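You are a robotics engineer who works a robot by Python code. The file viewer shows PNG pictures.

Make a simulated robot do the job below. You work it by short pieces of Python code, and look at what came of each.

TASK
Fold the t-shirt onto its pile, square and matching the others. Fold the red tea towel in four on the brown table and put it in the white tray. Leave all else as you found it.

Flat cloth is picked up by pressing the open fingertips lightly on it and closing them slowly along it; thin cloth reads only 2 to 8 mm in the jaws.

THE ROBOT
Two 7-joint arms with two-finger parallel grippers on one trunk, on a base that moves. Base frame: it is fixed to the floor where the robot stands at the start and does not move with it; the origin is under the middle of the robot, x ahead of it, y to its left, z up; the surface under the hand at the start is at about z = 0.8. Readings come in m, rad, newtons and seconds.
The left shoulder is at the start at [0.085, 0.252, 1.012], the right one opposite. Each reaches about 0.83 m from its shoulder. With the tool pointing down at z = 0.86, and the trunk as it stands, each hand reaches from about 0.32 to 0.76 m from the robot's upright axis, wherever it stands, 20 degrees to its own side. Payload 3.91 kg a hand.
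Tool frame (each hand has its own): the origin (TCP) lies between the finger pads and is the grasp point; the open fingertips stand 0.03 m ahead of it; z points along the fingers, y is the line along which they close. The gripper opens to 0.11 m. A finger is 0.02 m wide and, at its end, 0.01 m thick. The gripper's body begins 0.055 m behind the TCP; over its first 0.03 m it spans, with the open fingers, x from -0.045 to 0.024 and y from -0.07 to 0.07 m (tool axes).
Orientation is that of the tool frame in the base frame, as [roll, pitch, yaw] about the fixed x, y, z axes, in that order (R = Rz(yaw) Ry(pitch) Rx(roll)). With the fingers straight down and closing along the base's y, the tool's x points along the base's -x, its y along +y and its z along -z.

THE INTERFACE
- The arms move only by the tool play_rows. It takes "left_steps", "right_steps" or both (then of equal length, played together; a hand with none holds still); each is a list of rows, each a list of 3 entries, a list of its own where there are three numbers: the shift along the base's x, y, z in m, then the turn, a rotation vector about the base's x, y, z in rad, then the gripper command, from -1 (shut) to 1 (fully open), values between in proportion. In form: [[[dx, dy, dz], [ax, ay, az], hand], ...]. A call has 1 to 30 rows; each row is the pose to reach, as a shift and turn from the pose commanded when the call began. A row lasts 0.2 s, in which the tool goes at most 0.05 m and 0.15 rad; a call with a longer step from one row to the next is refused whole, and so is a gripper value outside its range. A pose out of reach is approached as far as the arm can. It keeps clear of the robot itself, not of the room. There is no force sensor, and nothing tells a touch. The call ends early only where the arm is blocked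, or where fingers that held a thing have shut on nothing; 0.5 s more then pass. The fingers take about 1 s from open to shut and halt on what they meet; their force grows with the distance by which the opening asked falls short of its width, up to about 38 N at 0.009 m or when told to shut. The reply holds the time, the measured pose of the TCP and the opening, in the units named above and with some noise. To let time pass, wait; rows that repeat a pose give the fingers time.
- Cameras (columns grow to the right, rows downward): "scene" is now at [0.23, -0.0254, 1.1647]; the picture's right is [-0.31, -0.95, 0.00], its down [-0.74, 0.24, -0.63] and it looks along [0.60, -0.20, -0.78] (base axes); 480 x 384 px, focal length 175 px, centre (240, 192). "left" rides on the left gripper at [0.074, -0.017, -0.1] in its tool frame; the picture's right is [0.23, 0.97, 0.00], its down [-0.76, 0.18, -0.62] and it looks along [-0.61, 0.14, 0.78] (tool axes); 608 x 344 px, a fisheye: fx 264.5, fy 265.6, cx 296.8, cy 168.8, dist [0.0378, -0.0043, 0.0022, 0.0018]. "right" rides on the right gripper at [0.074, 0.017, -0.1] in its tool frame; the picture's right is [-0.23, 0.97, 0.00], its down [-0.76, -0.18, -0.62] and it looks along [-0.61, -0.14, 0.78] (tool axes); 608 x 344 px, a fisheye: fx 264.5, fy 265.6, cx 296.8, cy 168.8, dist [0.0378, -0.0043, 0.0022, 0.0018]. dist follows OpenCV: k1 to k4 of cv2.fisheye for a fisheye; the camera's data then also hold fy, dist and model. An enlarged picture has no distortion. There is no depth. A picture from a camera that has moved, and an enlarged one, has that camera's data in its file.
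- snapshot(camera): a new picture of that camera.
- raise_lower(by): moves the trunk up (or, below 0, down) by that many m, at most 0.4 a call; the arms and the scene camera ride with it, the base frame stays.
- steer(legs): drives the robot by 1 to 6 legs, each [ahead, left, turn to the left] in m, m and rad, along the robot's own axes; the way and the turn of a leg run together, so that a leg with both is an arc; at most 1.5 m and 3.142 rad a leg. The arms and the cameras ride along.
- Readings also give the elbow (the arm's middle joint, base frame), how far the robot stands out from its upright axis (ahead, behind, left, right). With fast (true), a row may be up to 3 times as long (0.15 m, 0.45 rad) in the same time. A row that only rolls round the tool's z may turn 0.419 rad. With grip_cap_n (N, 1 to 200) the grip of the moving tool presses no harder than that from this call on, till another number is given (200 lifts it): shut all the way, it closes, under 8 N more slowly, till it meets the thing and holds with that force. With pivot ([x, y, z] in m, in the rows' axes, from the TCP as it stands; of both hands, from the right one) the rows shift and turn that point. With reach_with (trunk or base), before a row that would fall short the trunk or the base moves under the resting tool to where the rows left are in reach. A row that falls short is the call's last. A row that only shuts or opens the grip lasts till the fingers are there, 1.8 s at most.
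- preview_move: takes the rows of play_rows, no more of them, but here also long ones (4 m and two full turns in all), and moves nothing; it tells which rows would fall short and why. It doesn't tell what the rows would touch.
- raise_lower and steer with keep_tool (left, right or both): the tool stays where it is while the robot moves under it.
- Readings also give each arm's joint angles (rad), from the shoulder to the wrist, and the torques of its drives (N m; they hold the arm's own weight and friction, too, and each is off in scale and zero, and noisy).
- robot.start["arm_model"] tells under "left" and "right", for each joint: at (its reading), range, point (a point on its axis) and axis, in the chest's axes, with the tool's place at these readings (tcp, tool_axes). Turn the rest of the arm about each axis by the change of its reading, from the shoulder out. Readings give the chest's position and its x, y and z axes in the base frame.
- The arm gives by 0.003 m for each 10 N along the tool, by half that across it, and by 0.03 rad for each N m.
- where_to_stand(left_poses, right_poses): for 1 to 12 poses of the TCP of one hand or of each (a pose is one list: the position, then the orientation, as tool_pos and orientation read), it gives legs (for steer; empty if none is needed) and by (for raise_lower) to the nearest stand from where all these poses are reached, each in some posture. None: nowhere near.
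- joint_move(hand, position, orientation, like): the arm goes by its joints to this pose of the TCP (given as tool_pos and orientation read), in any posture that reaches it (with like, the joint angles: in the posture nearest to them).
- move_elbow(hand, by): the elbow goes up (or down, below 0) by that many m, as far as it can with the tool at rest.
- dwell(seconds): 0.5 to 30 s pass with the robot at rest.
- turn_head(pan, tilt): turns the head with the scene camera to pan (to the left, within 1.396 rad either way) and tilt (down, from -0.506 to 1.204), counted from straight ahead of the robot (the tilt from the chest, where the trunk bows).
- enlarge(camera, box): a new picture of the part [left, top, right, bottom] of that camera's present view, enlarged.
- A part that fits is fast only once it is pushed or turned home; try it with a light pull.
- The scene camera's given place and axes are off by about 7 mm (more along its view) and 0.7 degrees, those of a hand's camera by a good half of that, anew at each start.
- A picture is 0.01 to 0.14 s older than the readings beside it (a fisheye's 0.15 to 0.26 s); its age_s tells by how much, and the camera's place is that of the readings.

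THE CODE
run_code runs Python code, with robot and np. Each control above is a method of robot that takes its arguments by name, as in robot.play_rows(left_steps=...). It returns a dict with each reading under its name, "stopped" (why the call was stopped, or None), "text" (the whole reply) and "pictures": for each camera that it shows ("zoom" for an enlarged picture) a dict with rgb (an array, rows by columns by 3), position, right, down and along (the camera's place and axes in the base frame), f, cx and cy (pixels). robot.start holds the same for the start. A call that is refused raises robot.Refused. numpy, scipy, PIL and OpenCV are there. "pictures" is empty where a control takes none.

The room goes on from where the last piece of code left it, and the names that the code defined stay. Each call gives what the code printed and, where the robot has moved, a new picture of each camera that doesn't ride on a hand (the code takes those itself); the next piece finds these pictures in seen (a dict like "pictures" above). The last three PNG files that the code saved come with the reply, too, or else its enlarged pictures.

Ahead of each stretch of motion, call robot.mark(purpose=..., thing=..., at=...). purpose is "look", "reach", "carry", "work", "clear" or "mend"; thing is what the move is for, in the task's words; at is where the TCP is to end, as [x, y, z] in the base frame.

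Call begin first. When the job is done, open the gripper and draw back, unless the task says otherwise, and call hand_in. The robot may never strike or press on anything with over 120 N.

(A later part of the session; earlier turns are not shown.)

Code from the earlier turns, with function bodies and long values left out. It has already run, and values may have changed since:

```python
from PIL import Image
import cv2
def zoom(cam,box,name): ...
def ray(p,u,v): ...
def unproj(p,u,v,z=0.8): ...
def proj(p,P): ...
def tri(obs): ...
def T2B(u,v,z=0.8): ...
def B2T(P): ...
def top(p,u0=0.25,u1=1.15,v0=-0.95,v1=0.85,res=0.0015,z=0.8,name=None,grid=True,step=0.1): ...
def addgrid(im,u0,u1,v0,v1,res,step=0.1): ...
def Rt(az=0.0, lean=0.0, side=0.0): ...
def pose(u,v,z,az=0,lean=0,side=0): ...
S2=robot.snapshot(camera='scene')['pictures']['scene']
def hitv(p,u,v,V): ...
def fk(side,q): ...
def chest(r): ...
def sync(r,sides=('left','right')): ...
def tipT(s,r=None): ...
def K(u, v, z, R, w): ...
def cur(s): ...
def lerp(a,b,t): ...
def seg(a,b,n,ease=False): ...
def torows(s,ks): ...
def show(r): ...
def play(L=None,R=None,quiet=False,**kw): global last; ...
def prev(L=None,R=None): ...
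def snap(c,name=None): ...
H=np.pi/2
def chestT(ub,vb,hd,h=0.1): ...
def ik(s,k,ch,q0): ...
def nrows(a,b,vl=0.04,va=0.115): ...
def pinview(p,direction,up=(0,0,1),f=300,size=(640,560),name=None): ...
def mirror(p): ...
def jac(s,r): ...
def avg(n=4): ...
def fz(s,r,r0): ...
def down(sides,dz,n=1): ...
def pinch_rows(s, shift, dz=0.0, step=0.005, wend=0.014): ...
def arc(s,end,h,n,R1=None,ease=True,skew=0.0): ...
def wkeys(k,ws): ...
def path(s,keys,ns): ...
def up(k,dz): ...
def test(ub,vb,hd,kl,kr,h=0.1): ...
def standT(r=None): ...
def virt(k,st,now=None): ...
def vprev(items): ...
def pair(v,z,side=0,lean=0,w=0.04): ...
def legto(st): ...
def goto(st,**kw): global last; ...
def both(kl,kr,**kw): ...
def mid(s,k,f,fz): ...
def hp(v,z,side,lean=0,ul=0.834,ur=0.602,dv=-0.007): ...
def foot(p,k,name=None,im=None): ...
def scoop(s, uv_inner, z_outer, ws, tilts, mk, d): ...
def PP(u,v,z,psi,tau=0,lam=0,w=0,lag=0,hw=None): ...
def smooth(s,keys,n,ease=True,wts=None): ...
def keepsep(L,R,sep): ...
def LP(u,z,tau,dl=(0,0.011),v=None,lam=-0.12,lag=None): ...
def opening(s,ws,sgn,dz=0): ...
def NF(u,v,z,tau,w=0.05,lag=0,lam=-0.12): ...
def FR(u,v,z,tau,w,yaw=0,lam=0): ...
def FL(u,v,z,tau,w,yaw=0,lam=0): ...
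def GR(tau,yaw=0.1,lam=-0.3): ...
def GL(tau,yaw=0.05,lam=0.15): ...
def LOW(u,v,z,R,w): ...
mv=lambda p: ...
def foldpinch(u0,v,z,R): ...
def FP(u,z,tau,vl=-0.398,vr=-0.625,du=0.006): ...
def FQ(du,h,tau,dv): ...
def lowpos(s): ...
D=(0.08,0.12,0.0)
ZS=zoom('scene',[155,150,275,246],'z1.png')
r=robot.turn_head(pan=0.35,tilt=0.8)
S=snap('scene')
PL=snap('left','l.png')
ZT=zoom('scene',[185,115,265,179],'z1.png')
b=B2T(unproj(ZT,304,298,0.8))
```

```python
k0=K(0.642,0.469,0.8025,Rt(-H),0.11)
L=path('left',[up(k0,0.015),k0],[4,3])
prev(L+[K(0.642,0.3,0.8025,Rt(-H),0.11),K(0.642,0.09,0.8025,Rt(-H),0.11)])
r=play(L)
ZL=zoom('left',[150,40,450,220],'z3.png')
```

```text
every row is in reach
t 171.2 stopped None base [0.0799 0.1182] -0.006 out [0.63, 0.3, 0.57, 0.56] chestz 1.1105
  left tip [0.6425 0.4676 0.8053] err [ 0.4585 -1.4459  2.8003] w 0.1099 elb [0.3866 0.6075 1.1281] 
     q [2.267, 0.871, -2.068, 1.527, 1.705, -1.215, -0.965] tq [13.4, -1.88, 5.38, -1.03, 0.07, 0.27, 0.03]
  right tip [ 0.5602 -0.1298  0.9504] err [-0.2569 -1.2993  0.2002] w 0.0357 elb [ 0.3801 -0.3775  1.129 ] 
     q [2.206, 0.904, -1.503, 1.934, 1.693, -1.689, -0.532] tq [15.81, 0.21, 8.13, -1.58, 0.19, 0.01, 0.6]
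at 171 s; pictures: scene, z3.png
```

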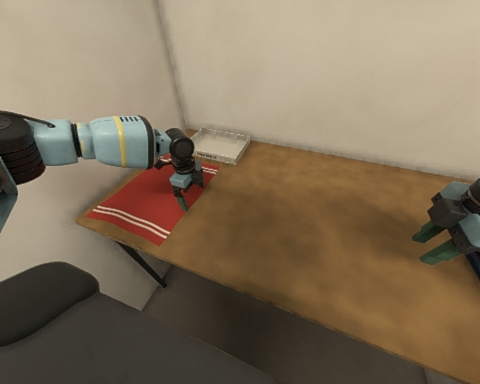

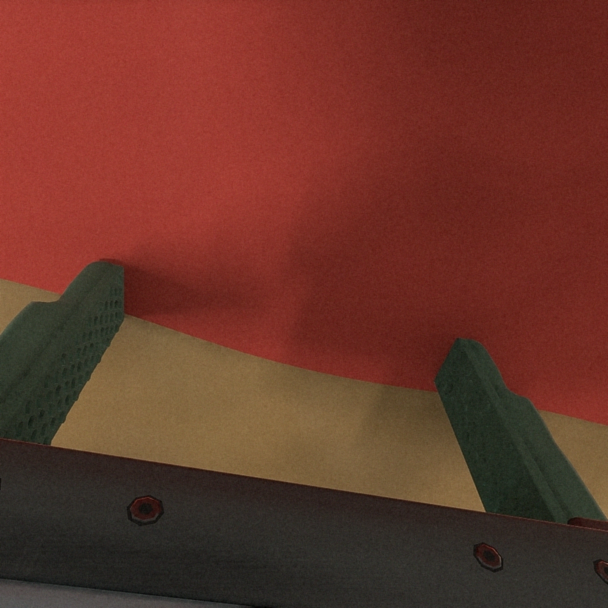

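```python
robot.mark(purpose='carry',thing='red tea towel',at=list(T2B(0.652,0.10,0.833)))
k1=K(0.652,0.10,0.8025,Rt(-H),0.11)
L=seg(cur('left'),k1,16,True)+seg(k1,up(k1,0.035),2)
r=play(L)
r=robot.turn_head(pan=0.1,tilt=0.9); last=r
S=snap('scene'); top(S,u0=0.35,u1=0.95,v0=-0.1,v1=0.55,res=0.0008,name='t1.png',step=0.05,z=0.802); PL=snap('left','l.png')
```

```text
t 175.3 stopped None base [0.0799 0.1182] -0.007 out [0.63, 0.3, 0.32, 0.56] chestz 1.1112
  left tip [0.6516 0.0987 0.8378] err [-0.4113 -1.3438  0.3001] w 0.1099 elb [0.4857 0.3495 1.126 ] 
     q [2.19, 0.026, -1.89, 1.154, 1.796, -1.328, -0.483] tq [20.09, 0.28, 6.49, -2.02, 0.11, -0.08, -0.06]
  right tip [ 0.5608 -0.1297  0.9502] err [ 0.2826 -1.1105  0.0001] w 0.0357 elb [ 0.3791 -0.3777  1.13  ] 
     q [2.203, 0.904, -1.504, 1.934, 1.691, -1.688, -0.532] tq [16.31, 0.16, 8.44, -1.37, 0.19, -0.02, 0.57]
at 176 s; pictures: scene, t1.png, l.png
```

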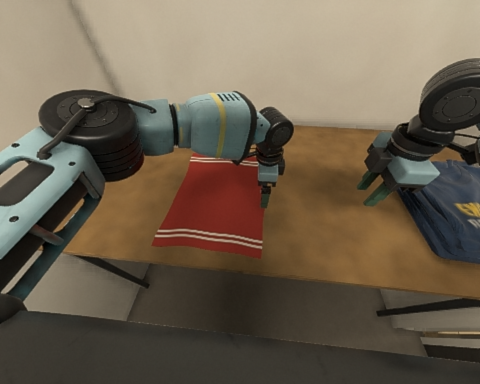

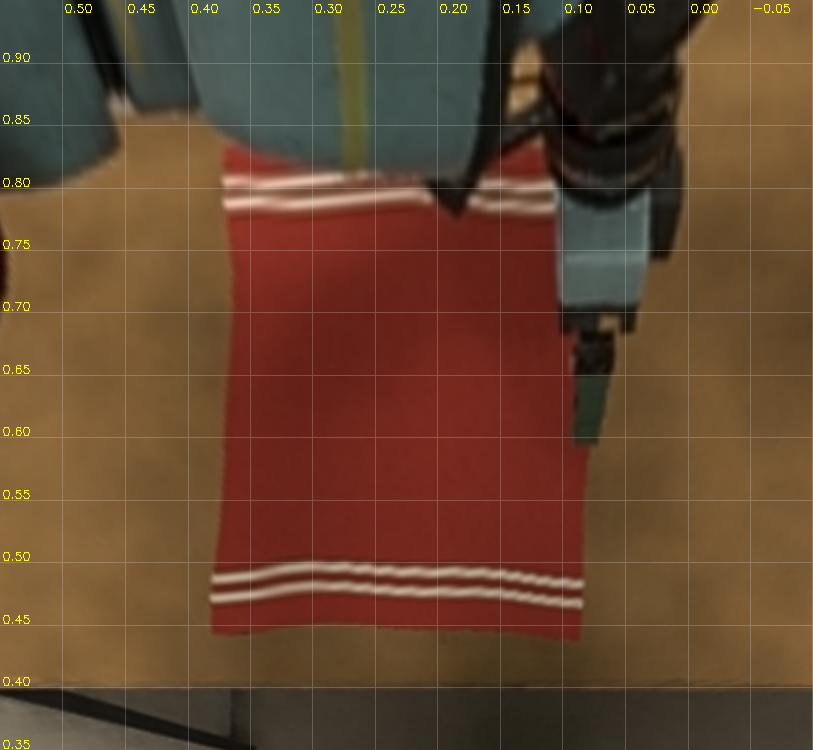

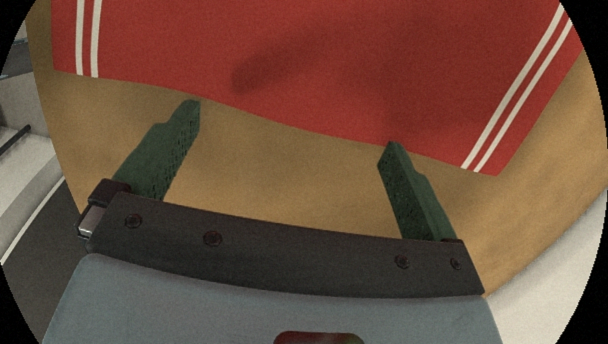

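```python
robot.mark(purpose='reach',thing='red tea towel',at=list(T2B(0.462,0.11,0.835)))
kl=K(0.468,0.368,0.835,Rt(-H),0.036); kr=K(0.463,0.108,0.835,Rt(H),0.036)
n=14
L=smooth('left',[K(0.57,0.25,0.865,Rt(-H),0.07),kl],n); R_=seg(cur('right'),kr,n,True)
prev(L+[up(kl,-0.033)],R_+[up(kr,-0.033)])
r=play(L,R_)
PL=snap('left','l.png'); PR=snap('right','r.png')
S=snap('scene')
```

```text
every row is in reach
t 179.7 stopped None base [0.08   0.1183] -0.007 out [0.46, 0.3, 0.59, 0.38] chestz 1.1112
  left tip [0.4672 0.3667 0.8352] err [-0.8137 -1.2705  0.2003] w 0.036 elb [0.3497 0.6353 1.1521] 
     q [2.416, 0.997, -2.115, 2.302, 1.522, -1.258, -0.305] tq [12.48, -2.78, 6.04, 0.21, 0.03, -0.06, 0.05]
  right tip [0.4627 0.1072 0.8349] err [-0.2806 -0.7581 -0.0999] w 0.0357 elb [ 0.4784 -0.2008  1.072 ] 
     q [2.005, 0.29, -1.635, 2.005, 1.461, -1.524, 0.152] tq [16.67, 1.09, 8.41, -0.17, 0.21, 0.09, 0.56]
at 180 s; pictures: scene, l.png, r.png
```

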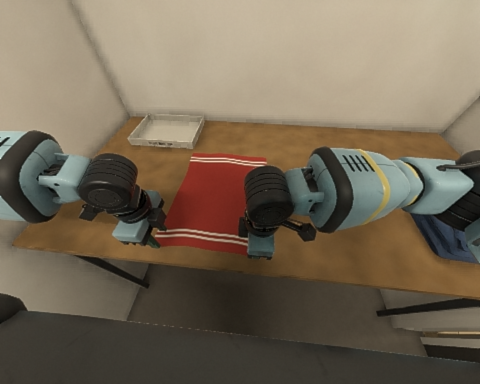

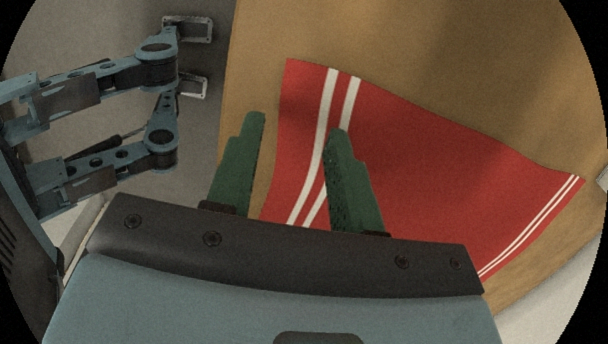

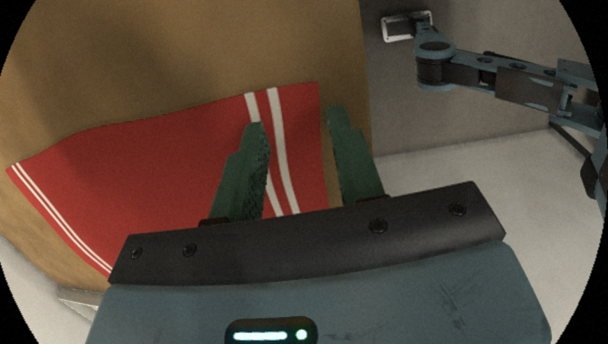

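```python
print('L near',B2T(unproj(PL,[286,281,260],[58,110,218],0.8035)),'far',B2T(unproj(PL,585,181,0.8035)))
print('R near',B2T(unproj(PR,[318,320,328],[81,120,205],0.8035)),'far',B2T(unproj(PR,5,170,0.8035)))
ZS=zoom('scene',[150,140,290,252],'z1.png')
```

```text
L near [[0.4533 0.3978 0.8035]
 [0.4574 0.3621 0.8035]
 [0.4589 0.2513 0.8035]] far [0.8565 0.3807 0.8035]
R near [[0.4452 0.0944 0.8035]
 [0.4493 0.1227 0.8035]
 [0.4573 0.2073 0.8035]] far [0.8369 0.0773 0.8035]
at 180 s; pictures: z1.png
```

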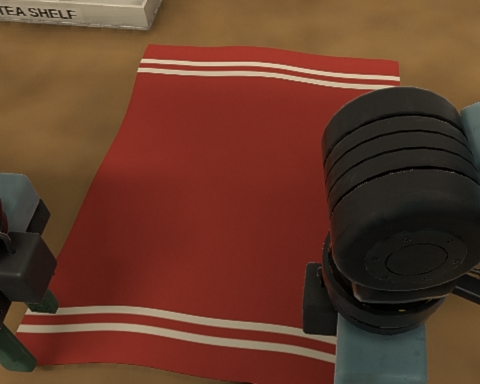

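```python
kl=K(0.4705,0.379,0.8015,Rt(-H,0,0.045),0.036); kr=K(0.4635,0.113,0.801,Rt(H,0,-0.045),0.036)
print(B2T(kl['R'][:,2]),B2T(kr['R'][:,2]))
r=play(path('left',[up(kl,0.012),kl],[2,3]),path('right',[up(kr,0.012),kr],[2,3]))
ZR=zoom('right',[220,60,400,200],'z3.png'); ZL=zoom('left',[200,60,380,200],'z2.png')
```

```text
[ 0.045  0.    -0.999] [ 0.045 -0.    -0.999]
t 180.9 stopped None base [0.08   0.1183] -0.007 out [0.46, 0.3, 0.59, 0.37] chestz 1.111
  left tip [0.4707 0.3781 0.8027] err [ 0.151  -0.9262  1.2289] w 0.036 elb [0.3473 0.6396 1.1379] 
     q [2.367, 1.016, -2.18, 2.297, 1.382, -1.189, -0.29] tq [11.08, -2.49, 5.39, 0.76, -0.08, 0.1, 0.09]
  right tip [0.4633 0.112  0.8031] err [-0.2058 -0.9763  2.1261] w 0.0353 elb [ 0.4786 -0.1943  1.0589] 
     q [1.972, 0.269, -1.703, 1.998, 1.358, -1.473, 0.173] tq [14.15, -0.34, 6.41, -0.21, 0.16, 0.18, 0.55]
at 181 s; pictures: scene, z3.png, z2.png
```

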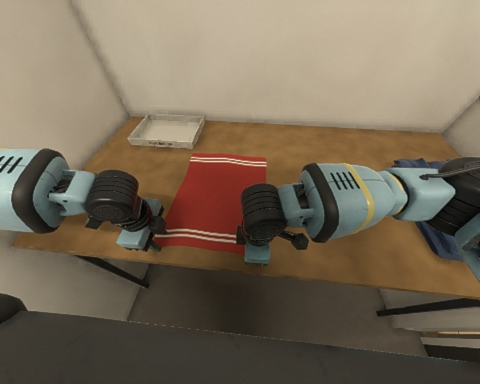

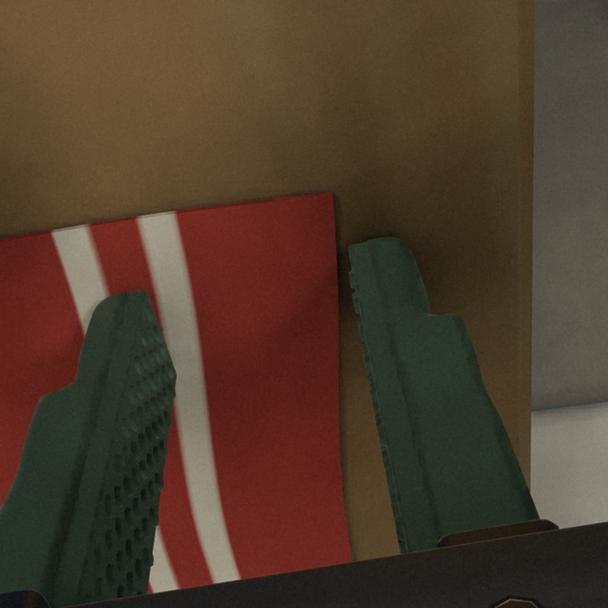

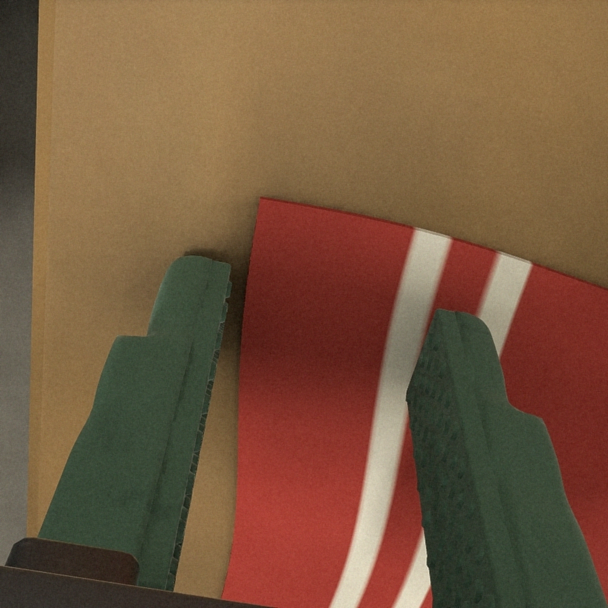

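```python
robot.mark(purpose='work',thing='red tea towel',at=list(T2B(0.81,0.097,0.84)))
r=play(pinch_rows('left',(1,0,-0.04),-0.0012,step=0.0045),pinch_rows('right',(1,0,-0.04),-0.0003,step=0.0045))
ZR=zoom('right',[220,60,400,200],'z3.png'); ZL=zoom('left',[200,60,380,200],'z2.png')
```

```text
t 182.7 stopped None base [0.0799 0.1182] -0.007 out [0.46, 0.3, 0.59, 0.37] chestz 1.111
  left tip [0.4846 0.3772 0.8031] err [-0.9443 -1.7768  3.4357] w 0.0024 elb [0.3532 0.6353 1.1389] 
     q [2.358, 0.997, -2.166, 2.25, 1.401, -1.182, -0.321] tq [10.11, -1.12, 4.24, -1.04, -0.36, 0.09, -0.03]
  right tip [0.4767 0.1125 0.8032] err [-1.8078 -0.4916  3.1354] w 0.0049 elb [ 0.478  -0.1934  1.0598] 
     q [1.974, 0.267, -1.7, 1.957, 1.361, -1.471, 0.136] tq [15.12, 1.09, 6.4, -0.79, -0.21, -0.1, 0.61]
at 183 s; pictures: scene, z3.png, z2.png
```

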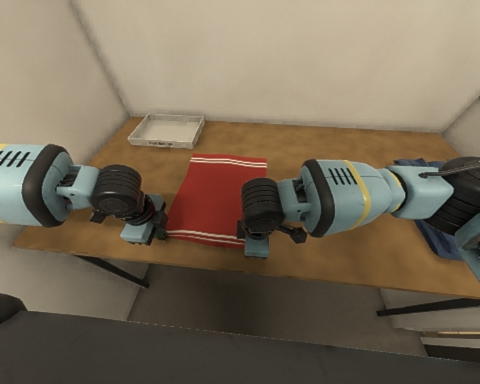

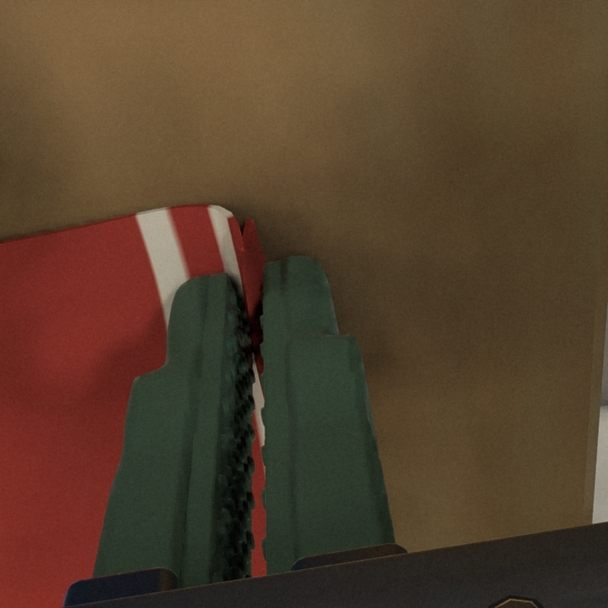

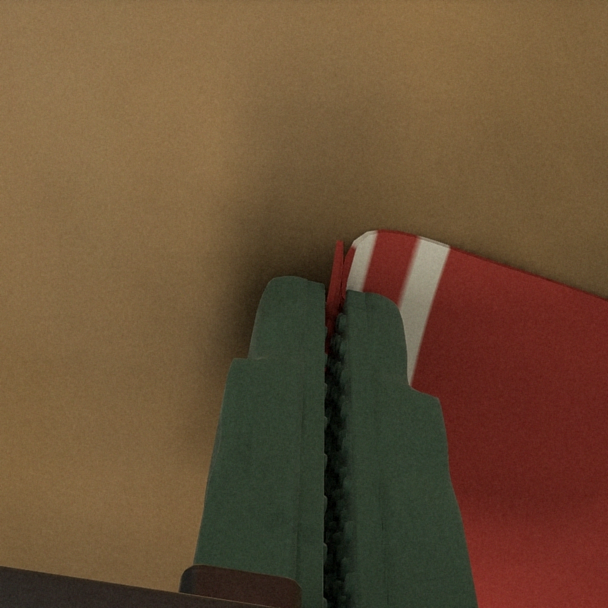

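```python
def TP(du,z,f,t): return K(0.655+du,0.3785-0.0165*f,z,Rt(-H,0,t),0),K(0.645+du,0.113-0.0175*f,z,Rt(H,0,-t),0)
ks=[TP(-0.138,0.86,0.1,0.04),TP(-0.075,0.922,0.3,0.03),TP(0.01,0.955,0.5,0.0),TP(0.045,0.952,0.6,0.0)]
L=smooth('left',[k[0] for k in ks],12,wts=[1,1.1,1.1,0.5]); R_=smooth('right',[k[1] for k in ks],12,wts=[1,1.1,1.1,0.5])
E=(0.235,0.12,0.0)
vprev([(standT(),*ks[-1]),(E,*ks[-1]),(E,*TP(0.165,0.815,1,-0.2)),(E,*TP(0.19,0.83,1,-0.15))])
r=play(L,R_,quiet=True)
r=goto(E,keep_tool='both')
PL=snap('left','l.png'); PR=snap('right','r.png')
```

```text
every row is in reach
t 189.6 stopped None base [0.2349 0.1198] 0.01 out [0.52, 0.3, 0.56, 0.38] chestz 1.1109
  left tip [0.7    0.3673 0.9522] err [0. 0. 0.] w 0.0024 elb [0.516  0.6145 1.2001] 
     q [2.58, 0.883, -1.96, 1.988, 1.852, -1.45, -0.55] tq [14.53, -3.32, 6.55, -2.4, -0.06, -0.18, -0.07]
  right tip [0.6902 0.1021 0.9519] err [0. 0. 0.] w 0.0024 elb [ 0.6342 -0.1996  1.1371] 
     q [2.19, 0.302, -1.477, 1.772, 1.691, -1.672, -0.087] tq [17.9, 1.07, 8.51, -1.44, 0.21, -0.25, 0.61]
at 190 s; pictures: scene, l.png, r.png
```

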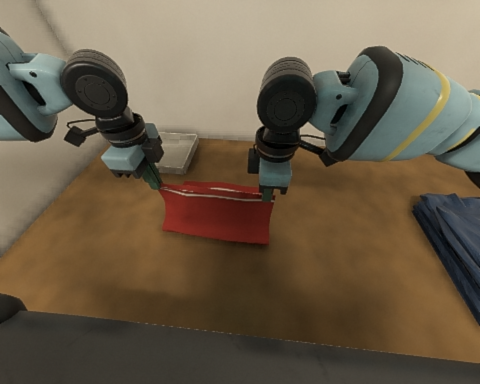

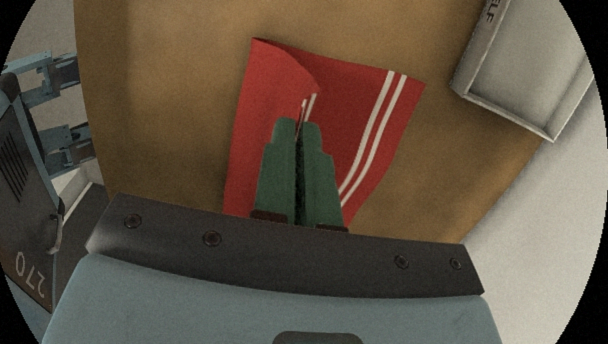

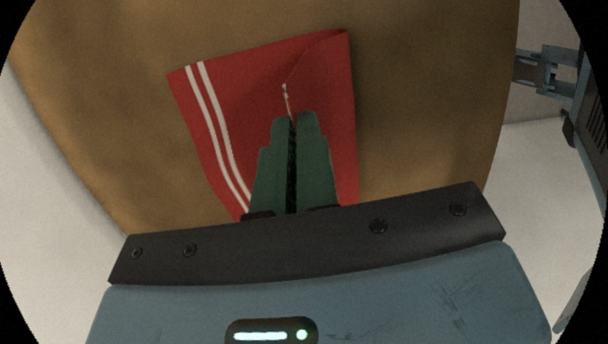

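```python
print('L far',B2T(unproj(PL,[426,412],[85,118],0.8035)),'fold',B2T(unproj(PL,[252,225],[38,200],0.807)))
print('R far',B2T(unproj(PR,[166,180],[73,110],0.8035)),'fold',B2T(unproj(PR,[347,360],[29,190],0.807)))
ZR=zoom('right',[230,40,360,160],'z3.png'); ZL=zoom('left',[240,40,370,160],'z2.png')
```

```text
L far [[0.8519 0.3806 0.8035]
 [0.8539 0.3352 0.8035]] fold [[0.6495 0.3818 0.807 ]
 [0.6397 0.1443 0.807 ]]
R far [[0.8377 0.0762 0.8035]
 [0.8415 0.1253 0.8035]] fold [[0.6327 0.0809 0.807 ]
 [0.6416 0.3029 0.807 ]]
at 190 s; pictures: z3.png, z2.png
```

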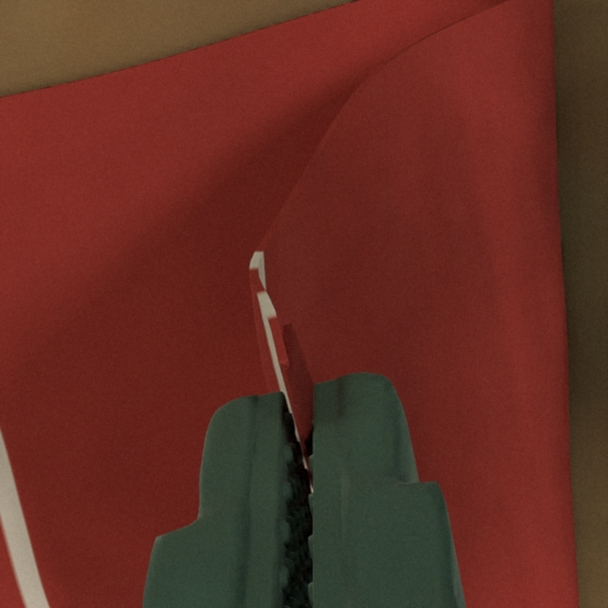

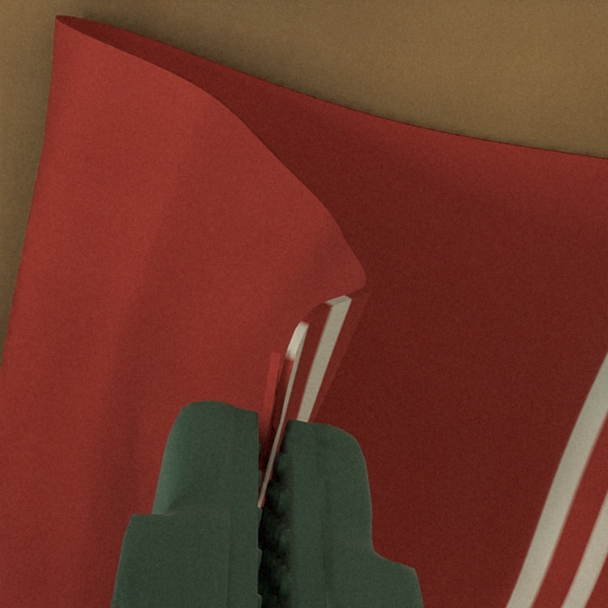

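```python
def TP(du,z,f,t): return K(0.655+du,0.3785-0.0165*f,z,Rt(-H,0,t),0),K(0.642+du,0.113-0.0175*f,z-0.001,Rt(H,0,-t),0)
ks=[TP(0.08,0.925,0.72,-0.03),TP(0.118,0.882,0.85,-0.1),TP(0.147,0.842,0.96,-0.18),TP(0.159,0.819,1.0,-0.24)]
L=smooth('left',[k[0] for k in ks],13); R_=smooth('right',[k[1] for k in ks],13)
prev(L,R_)
r=play(L,R_)
PL=snap('left'); PR=snap('right'); ZR=zoom('right',[180,20,420,200],'z3.png'); ZL=zoom('left',[180,20,420,200],'z2.png')
```

```text
every row is in reach
t 192.8 stopped None base [0.2349 0.1198] 0.01 out [0.69, 0.3, 0.47, 0.32] chestz 1.11
  left tip [0.8135 0.362  0.819 ] err [-0.5154  0.0441  0.0288] w 0.0024 elb [0.61   0.5118 1.1181] 
     q [2.19, 0.506, -1.984, 1.197, 1.93, -1.461, -0.967] tq [19.82, -0.38, 6.22, -2.28, 0.02, -0.14, -0.03]
  right tip [0.8011 0.096  0.8176] err [ 0.0701  0.5151 -0.3572] w 0.0024 elb [ 0.6405 -0.1272  1.0562] 
     q [1.958, 0.084, -1.555, 0.981, 1.646, -1.648, -0.668] tq [22.0, 0.63, 6.79, 0.21, 0.26, -0.14, 0.66]
at 193 s; pictures: scene, z3.png, z2.png
```

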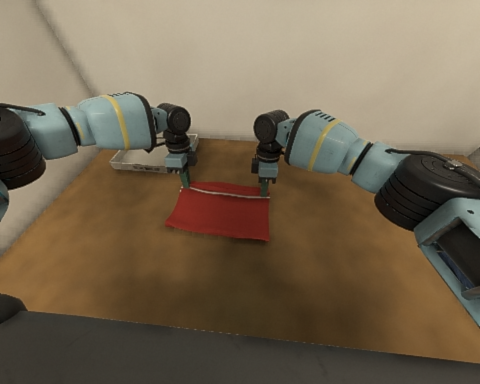

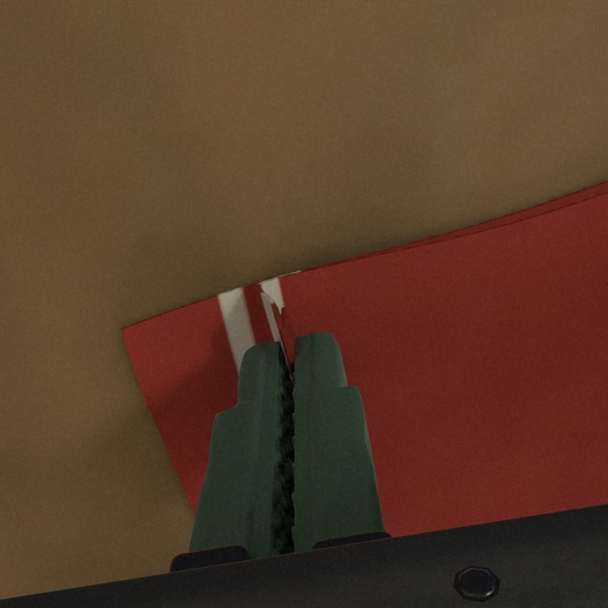

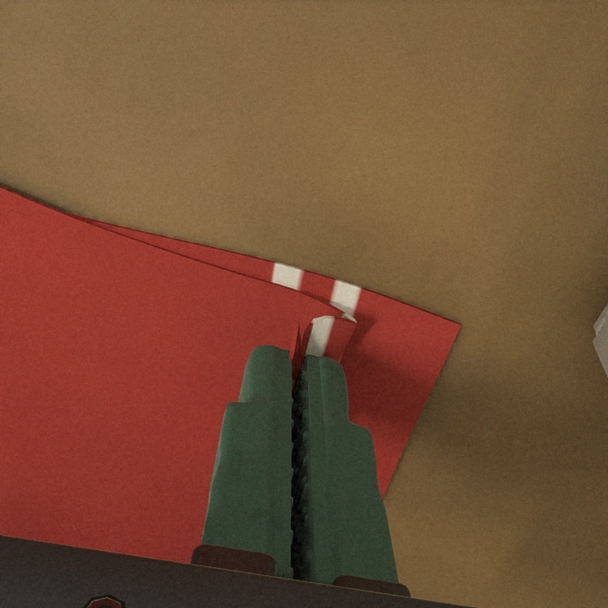

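```python
RL,RR=Rt(-H,0,-0.22),Rt(H,0,0.22)
kl=K(0.818,0.367,0.815,RL,0); kr=K(0.803,0.099,0.814,RR,0)
def rel(k,du,dz,w,R=None): return dict(tip=k['tip']+T2B(du,0,dz),R=k['R'] if R is None else R,w=w)
L=seg(cur('left'),kl,2)+[rel(kl,0.007,0.002,0.02),rel(kl,0.016,0.005,0.04),rel(kl,0.026,0.008,0.045,Rt(-H,0,-0.12)),rel(kl,0.04,0.016,0.045,Rt(-H,0,-0.03)),rel(kl,0.04,0.05,0.045,Rt(-H,0,0.05))]
R_=seg(cur('right'),kr,2)+[rel(kr,0.007,0.002,0.02),rel(kr,0.016,0.005,0.04),rel(kr,0.026,0.008,0.045,Rt(H,0,0.12)),rel(kr,0.04,0.016,0.045,Rt(H,0,0.03)),rel(kr,0.04,0.05,0.045,Rt(H,0,-0.05))]
for k in L: print(B2T(k['tip']+k['R'][:,1]*k['w']/2),B2T(k['tip']-k['R'][:,1]*k['w']/2))
```

```text
[0.816  0.3645 0.817 ] [0.816  0.3645 0.817 ]
[0.818 0.367 0.815] [0.818 0.367 0.815]
[0.8348 0.367  0.8148] [0.8152 0.367  0.8192]
[0.8535 0.367  0.8156] [0.8145 0.367  0.8244]
[0.8663 0.367  0.8203] [0.8217 0.367  0.8257]
[0.8805 0.367  0.8303] [0.8355 0.367  0.8317]
[0.8805 0.367  0.8661] [0.8355 0.367  0.8639]
at 193 s; pictures: none, as the robot has not moved
```

```python
def rel(k,du,dz,w,R=None,dv=0): return dict(tip=k['tip']+T2B(du,dv,dz),R=k['R'] if R is None else R,w=w)
L=seg(cur('left'),kl,2)+[rel(kl,0.007,0.002,0.02),rel(kl,0.015,0.005,0.04,dv=-0.002),rel(kl,0.022,0.009,0.045,Rt(-H,0,-0.14),-0.008),rel(kl,0.026,0.025,0.045,Rt(-H,0,-0.06),-0.015),rel(kl,0.02,0.06,0.045,Rt(-H,0,0.0),-0.02)]
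R_=seg(cur('right'),kr,2)+[rel(kr,0.007,0.002,0.02),rel(kr,0.016,0.005,0.04),rel(kr,0.024,0.009,0.045,Rt(H,0,0.14)),rel(kr,0.03,0.025,0.045,Rt(H,0,0.06)),rel(kr,0.025,0.06,0.045,Rt(H,0,0.0))]
r=play(L,R_)
S=snap('scene'); ZS=zoom('scene',[155,165,285,255],'z1.png'); PL=snap('left','l.png'); PR=snap('right','r.png')
```

```text
t 195.0 stopped None base [0.235  0.1198] 0.01 out [0.66, 0.3, 0.48, 0.34] chestz 1.1105
  left tip [0.8376 0.347  0.8755] err [-0.4125 -0.0473  0.5002] w 0.0455 elb [0.5972 0.5288 1.158 ] 
     q [2.325, 0.56, -1.977, 1.377, 1.826, -1.344, -0.834] tq [19.72, -1.1, 6.85, -2.28, 0.05, -0.06, -0.04]
  right tip [0.8273 0.0989 0.8739] err [-0.7494 -0.1058 -0.0999] w 0.0444 elb [ 0.6423 -0.1486  1.0961] 
     q [2.075, 0.148, -1.567, 1.169, 1.555, -1.567, -0.545] tq [21.38, 1.08, 7.72, -0.86, 0.22, -0.1, 0.61]
at 195 s; pictures: scene, z1.png, l.png, r.png
```

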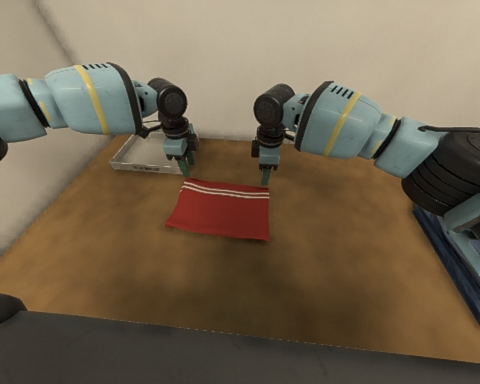

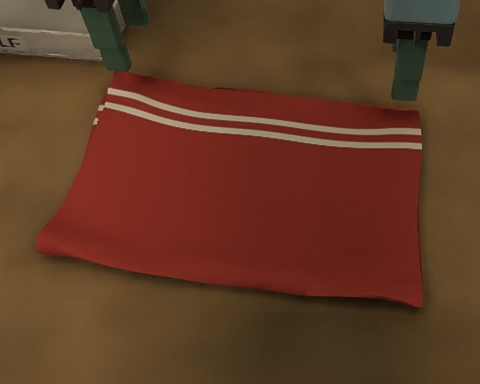

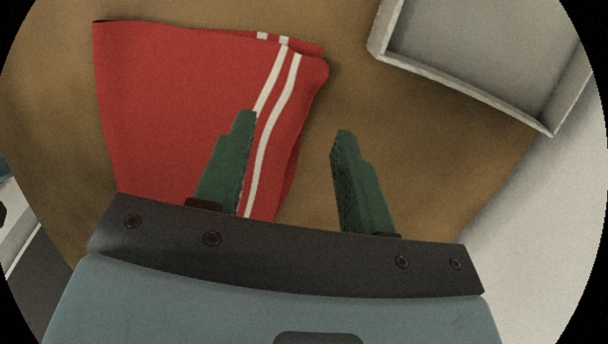

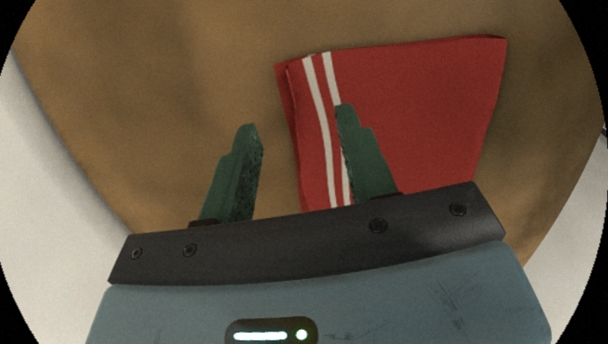

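```python
ZL=zoom('left',[240,15,360,110],'z2.png'); ZR=zoom('right',[250,35,370,130],'z3.png')
print('L',B2T(unproj(PL,[92,100,323,329,200],[21,120,46,68,26],0.806)))
print('R',B2T(unproj(PR,[506,489,275,287,400],[38,120,64,63,42],0.806)))
top(ZS,u0=0.58,u1=0.92,v0=0.02,v1=0.45,res=0.0006,name='t1.png',step=0.05,z=0.804);
```

```text
L [[0.6549 0.3803 0.806 ]
 [0.6504 0.2825 0.806 ]
 [0.8488 0.3834 0.806 ]
 [0.8579 0.3677 0.806 ]
 [0.7556 0.3815 0.806 ]]
R [[0.6394 0.0822 0.806 ]
 [0.6474 0.1635 0.806 ]
 [0.8389 0.078  0.806 ]
 [0.8298 0.0794 0.806 ]
 [0.7416 0.0787 0.806 ]]
at 195 s; pictures: z2.png, z3.png, t1.png
```

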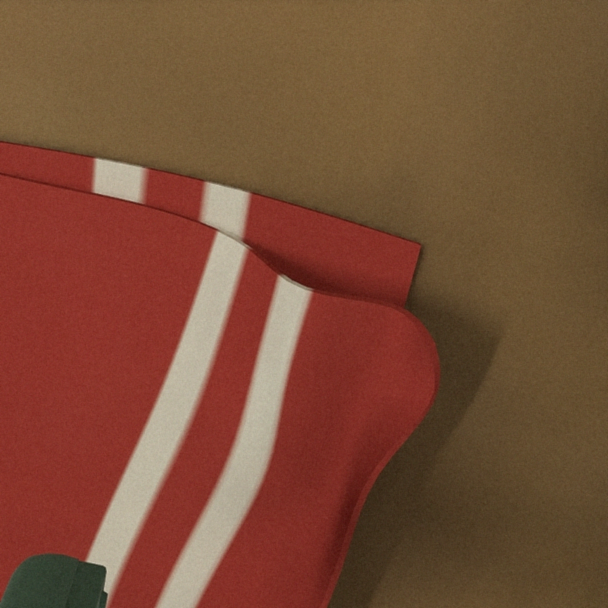

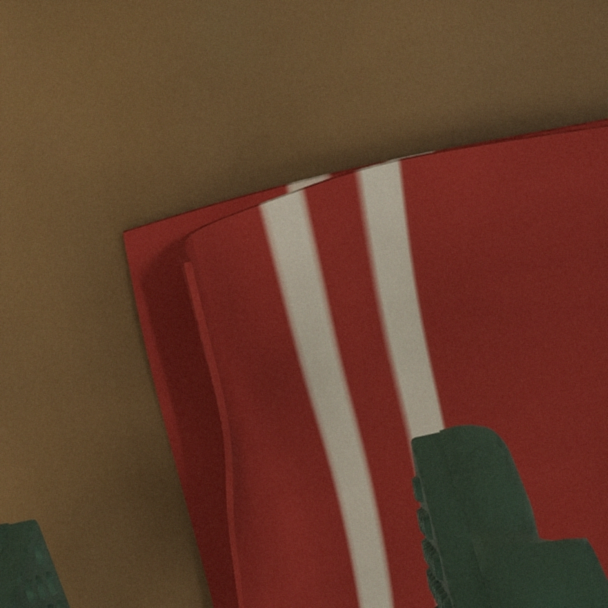

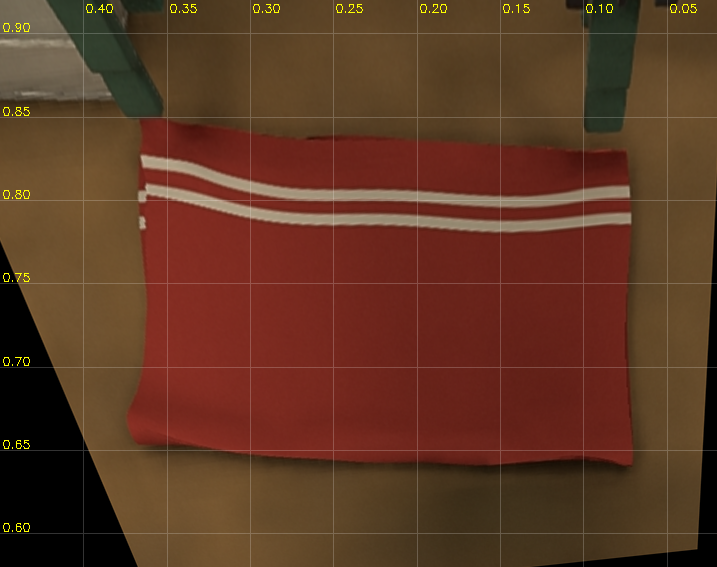

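```python
def Q2(v,z,side=0,w=0.036,ul=0.817,ur=0.664,ln=0.25,lf=0.0,dv=0.0): return K(ul,v,z,Rt(0,lf,side),w),K(ur,v+dv,z,Rt(0,ln,side),w)
qL=list(last['left_joint angles']); qL[6]=1.1; qR=list(last['right_joint angles']); qR[6]=1.5
for F in [(0.255,0.255,-0.15),(0.255,0.24,-0.12),(0.24,0.25,-0.18)]:
    print(F); ks=[Q2(0.10,0.88),Q2(0.095,0.803,0.07),Q2(0.17,0.89),Q2(0.25,0.92),Q2(0.35,0.815,-0.15,ul=0.828,ur=0.675)]
    vprev([(F,*k) for k in ks]); test(*F,*ks[1]); test(*F,*ks[-1])
```

```text
(0.255, 0.255, -0.15)
every row is in reach
   left [ 2.07 -0.27 -1.96  0.71  1.83 -1.38  1.1 ] 0.0 0.0 elbow [0.65 0.33 1.09]
   right [ 1.94  0.63 -1.72  2.2   1.09 -1.35  1.49] 0.0 0.0 elbow [ 0.54 -0.22  1.06]
   left [ 2.21  0.65 -1.98  1.62  1.74 -1.11  1.06] 0.0 0.0 elbow [0.67 0.63 1.13]
   right [ 2.03 -0.31 -1.77  1.46  1.3  -1.55  1.64] 0.0 0.0 elbow [0.61 0.08 1.08]
(0.255, 0.24, -0.12)
every row is in reach
   left [ 2.08 -0.26 -1.96  0.74  1.83 -1.37  1.1 ] 0.0 0.0 elbow [0.65 0.33 1.09]
   right [ 1.93  0.62 -1.72  2.21  1.08 -1.37  1.54] 0.0 0.0 elbow [ 0.56 -0.22  1.06]
   left [ 2.21  0.63 -1.97  1.6   1.75 -1.11  1.02] 0.0 0.0 elbow [0.66 0.62 1.13]
   right [ 2.03 -0.33 -1.77  1.43  1.31 -1.55  1.65] 0.0 0.0 elbow [0.61 0.08 1.08]
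(0.24, 0.25, -0.18)
right hand would fall short: row 5 (row 5: the arm would meet the robot's body; short by 0.029 m and 0.035 rad; no clear posture reaches the last pose from here; it does with the base 0.071 m ahead and 0.071 to the left; it does with the tool turned by [0.209, 0.157, 0.017] rad about the base axes; with reach_with the robot looks for a place from which the rows are in reach)
   left [ 2.07 -0.22 -1.96  0.71  1.83 -1.38  1.08] 0.0 0.0 elbow [0.65 0.33 1.09]
   right [ 1.95  0.56 -1.72  2.11  1.12 -1.33  1.44] 0.0 0.0 elbow [ 0.53 -0.21  1.06]
   left [ 2.21  0.68 -1.98  1.6   1.75 -1.11  1.02] 0.0 0.0 elbow [0.66 0.62 1.13]
   right [ 2.03 -0.37 -1.77  1.36  1.31 -1.53  1.56] 0.0 0.0 elbow [0.58 0.08 1.08]
at 195 s; pictures: scene
```

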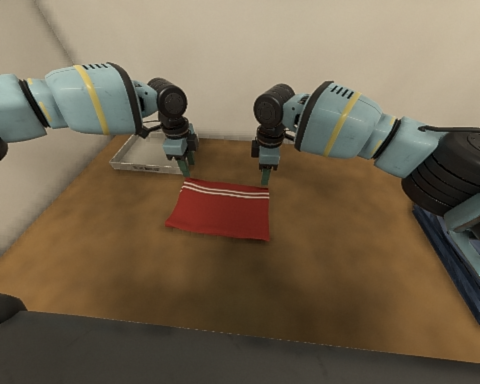

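```python
F=(0.26,0.255,-0.14)
robot.mark(purpose='reach',thing='red tea towel',at=list(T2B(0.664,0.095,0.835)))
hl,hr=Q2(0.097,0.85,0.05,0.04,ul=0.82,ln=0.18)
kl,kr=virt(hl,F),virt(hr,F)
ml=lerp(cur('left'),kl,0.5); ml['tip']=lerp(cur('left'),kl,0.35)['tip']; ml['tip'][2]=0.88
mr=lerp(cur('right'),kr,0.5); mr['tip']=lerp(cur('right'),kr,0.75)['tip']; mr['tip'][2]=0.875
L=smooth('left',[ml,kl],16); R_=smooth('right',[mr,kr],16)
prev(L,R_)
r=play(L,R_,quiet=True)
r=goto(F)
PL=snap('left','l.png'); PR=snap('right','r.png')
```

```text
every row is in reach
t 201.4 stopped None base [0.2634 0.2538] -0.141 out [0.62, 0.3, 0.32, 0.48] chestz 1.1105
  left tip [0.8202 0.097  0.8501] err [0. 0. 0.] w 0.0395 elb [0.6724 0.3556 1.086 ] 
     q [2.047, -0.197, -1.613, 0.824, 1.543, -1.569, 1.162] tq [20.35, -0.42, 4.93, -0.32, -0.02, -0.07, 0.02]
  right tip [0.6644 0.097  0.8501] err [0. 0. 0.] w 0.0416 elb [ 0.5546 -0.2143  1.072 ] 
     q [1.99, 0.628, -1.581, 2.208, 1.293, -1.491, 1.447] tq [15.51, 0.97, 7.95, -0.02, 0.0, 0.14, 0.58]
at 201 s; pictures: scene, l.png, r.png
```

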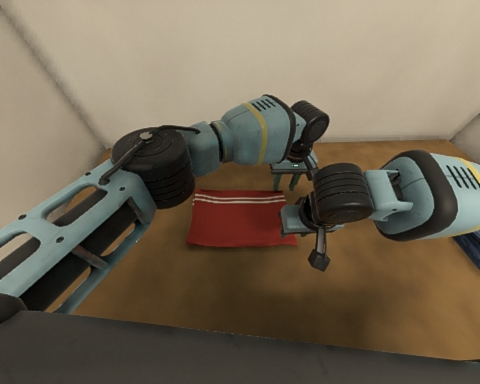

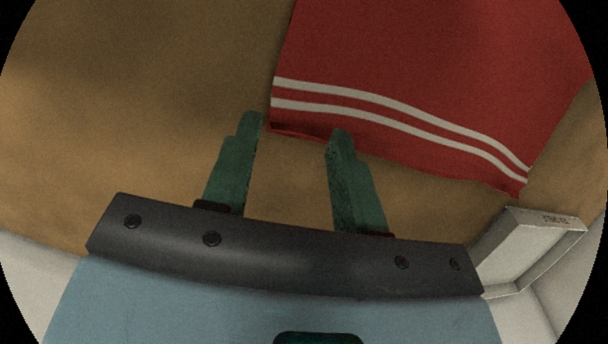

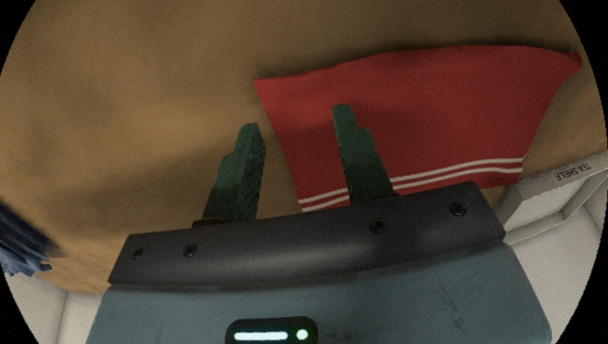

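```python
print('L',B2T(unproj(PL,[268,272,283,519],[133,92,40,199],0.806)))
print('R',B2T(unproj(PR,[253,274,295,582],[81,130,190,62],0.806)),B2T(unproj(PR,[253,582],[81,62],0.815)))
ZR=zoom('right',[220,50,400,200],'z3.png'); ZL=zoom('left',[220,40,400,190],'z2.png')
```

```text
L [[0.852  0.0845 0.806 ]
 [0.8184 0.0816 0.806 ]
 [0.7811 0.0817 0.806 ]
 [0.8791 0.4209 0.806 ]]
R [[0.6501 0.0749 0.806 ]
 [0.6958 0.0766 0.806 ]
 [0.7754 0.0749 0.806 ]
 [0.6806 0.3995 0.806 ]] [[0.6455 0.0768 0.815 ]
 [0.6743 0.3832 0.815 ]]
at 201 s; pictures: z3.png, z2.png
```

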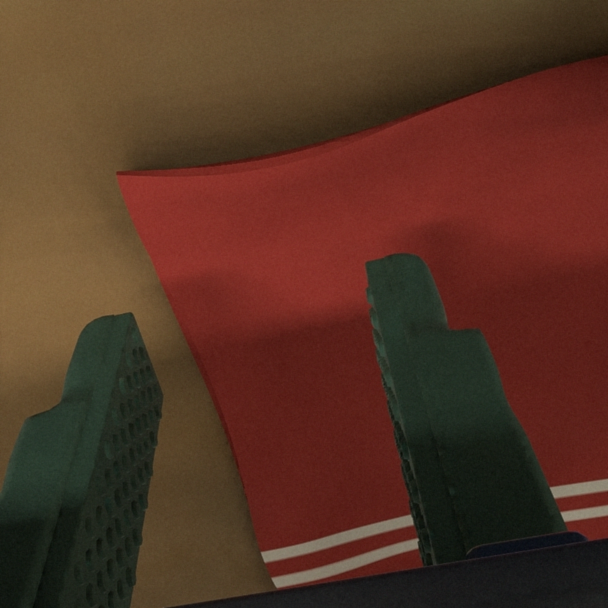

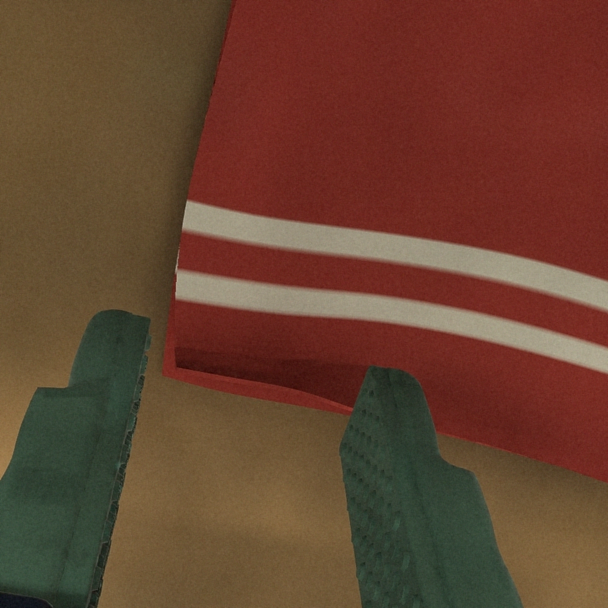

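```python
kl=K(0.826,0.097,0.8035,Rt(0,0,0.08),0.038); kr=K(0.672,0.091,0.8025,Rt(0,0.16,0.08),0.038)
L=path('left',[up(kl,0.014),kl],[2,3]); R_=path('right',[up(kr,0.014),kr],[2,3]); prev(L,R_)
r=play(L,R_)
ZR=zoom('right',[220,60,400,200],'z3.png'); ZL=zoom('left',[200,60,380,200],'z2.png')
```

```text
every row is in reach
t 202.6 stopped None base [0.2635 0.2542] -0.141 out [0.63, 0.3, 0.32, 0.49] chestz 1.1108
  left tip [0.8258 0.0975 0.8066] err [-0.1869  0.514   3.0974] w 0.0392 elb [0.6611 0.3381 1.0621] 
     q [1.97, -0.26, -1.642, 0.688, 1.494, -1.529, 1.098] tq [16.53, -1.11, 3.5, -0.15, -0.14, 0.15, -0.05]
  right tip [0.6726 0.092  0.8055] err [0.5572 1.0271 2.9893] w 0.0388 elb [ 0.5463 -0.2182  1.0451] 
     q [1.897, 0.651, -1.621, 2.15, 1.203, -1.408, 1.386] tq [12.85, 0.48, 5.74, -0.03, 0.22, 0.31, 0.7]
at 203 s; pictures: scene, z3.png, z2.png
```

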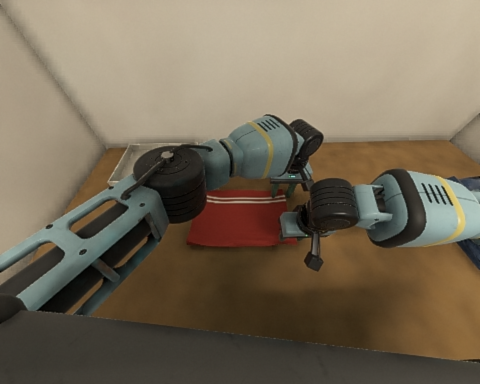

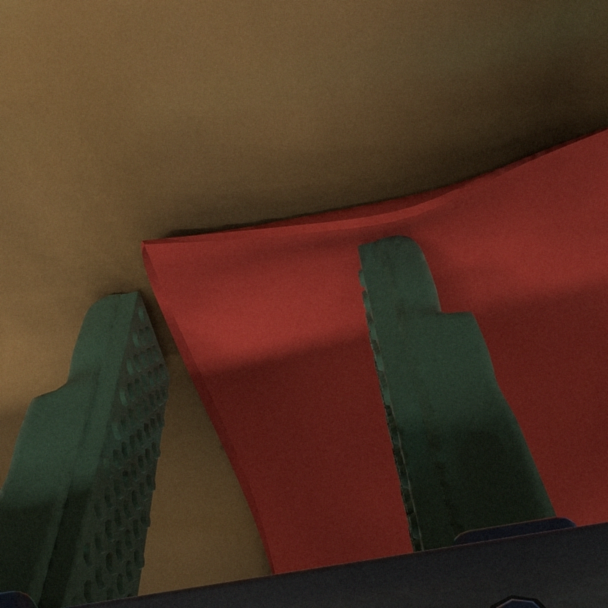

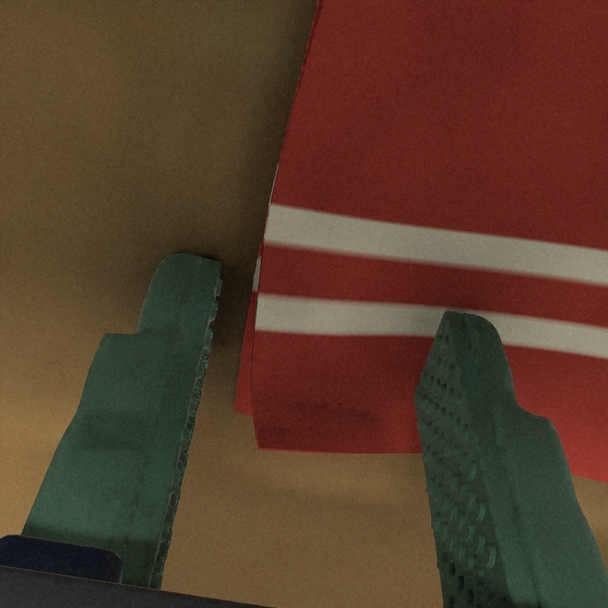

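```python
robot.mark(purpose='work',thing='red tea towel',at=list(T2B(0.68,0.345,0.845)))
r=play(pinch_rows('left',(0,1,-0.06),0.0003,step=0.0048),pinch_rows('right',(0,1,-0.06),0.0003,step=0.0048))
ZR=zoom('right',[220,60,400,200],'z3.png'); ZL=zoom('left',[200,60,380,200],'z2.png')
```

```text
t 204.4 stopped None base [0.2635 0.2542] -0.141 out [0.63, 0.3, 0.32, 0.48] chestz 1.1107
  left tip [0.8251 0.1124 0.8066] err [-0.9122 -0.6415  3.7413] w 0.0066 elb [0.6724 0.3618 1.0611] 
     q [1.972, -0.18, -1.635, 0.813, 1.487, -1.527, 1.141] tq [16.34, 1.13, 3.12, -0.88, -0.49, -0.06, -0.03]
  right tip [0.6737 0.1066 0.8053] err [ 1.669  -0.4264  3.4562] w 0.0056 elb [ 0.5553 -0.2069  1.0421] 
     q [1.89, 0.606, -1.616, 2.133, 1.199, -1.421, 1.415] tq [12.08, -0.09, 5.04, 1.02, 0.79, 0.38, 0.59]
at 204 s; pictures: scene, z3.png, z2.png
```

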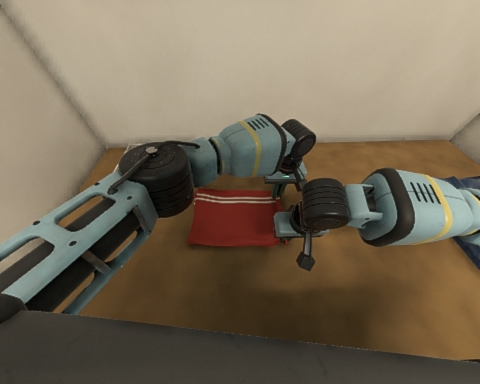

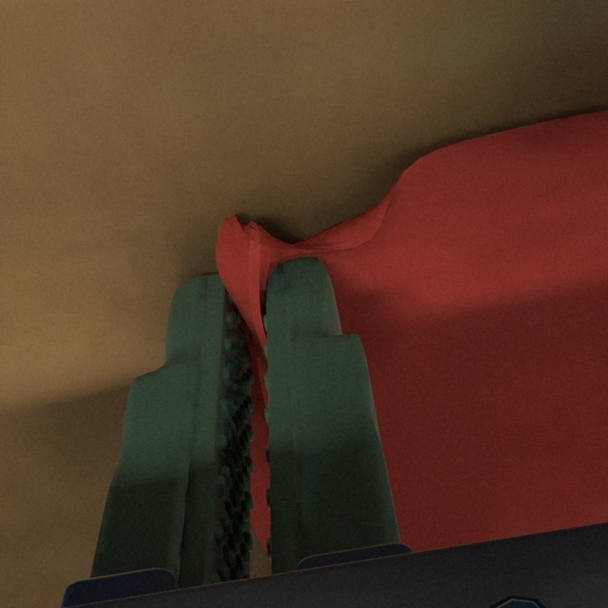

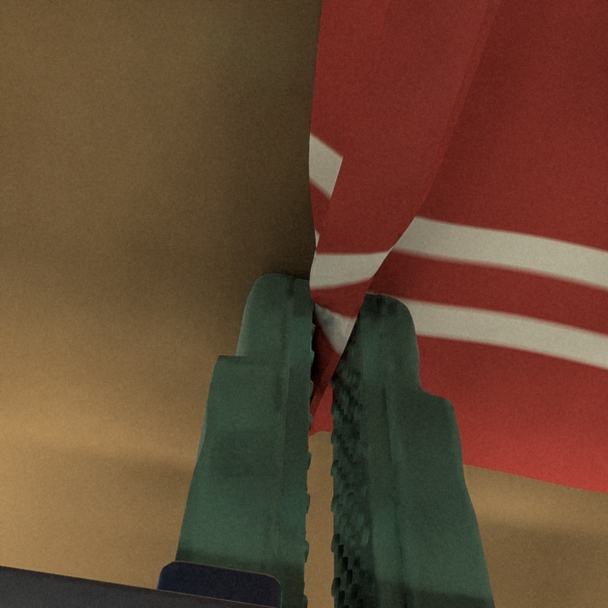

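```python
def Q3(dv,z,f,side): return K(0.826+0.011*f,0.2335+dv,z+0.001,Rt(0,0,side),0),K(0.672+0.012*f,0.227+dv,z,Rt(0,0.16,side),0)
ks=[Q3(-0.098,0.845,0.1,0.07),Q3(-0.05,0.892,0.3,0.03),Q3(0.01,0.912,0.5,0.0),Q3(0.04,0.905,0.65,-0.03)]
L=smooth('left',[k[0] for k in ks],11,wts=[1,1.1,1.1,0.6]); R_=smooth('right',[k[1] for k in ks],11,wts=[1,1.1,1.1,0.6])
prev(L,R_)
r=play(L,R_)
PL=snap('left','l.png'); PR=snap('right','r.png'); ZL=zoom('left',[220,0,440,170],'z2.png')
```

```text
every row is in reach
t 207.6 stopped None base [0.2635 0.2542] -0.141 out [0.61, 0.3, 0.43, 0.31] chestz 1.1096
  left tip [0.8327 0.2741 0.9054] err [-0.482   0.6015 -0.5869] w 0.0063 elb [0.697  0.5577 1.109 ] 
     q [2.115, 0.421, -1.529, 1.491, 1.599, -1.595, 1.215] tq [20.26, 0.36, 7.7, -0.85, -0.39, 0.21, 0.04]
  right tip [0.6798 0.267  0.9052] err [0.0217 0.006  0.2138] w 0.0024 elb [ 0.6299 -0.0347  1.1078] 
     q [2.11, 0.042, -1.522, 1.806, 1.438, -1.648, 1.607] tq [16.54, 0.77, 8.74, -0.18, 0.54, -0.02, 0.51]
at 208 s; pictures: scene, l.png, r.png, z2.png
```

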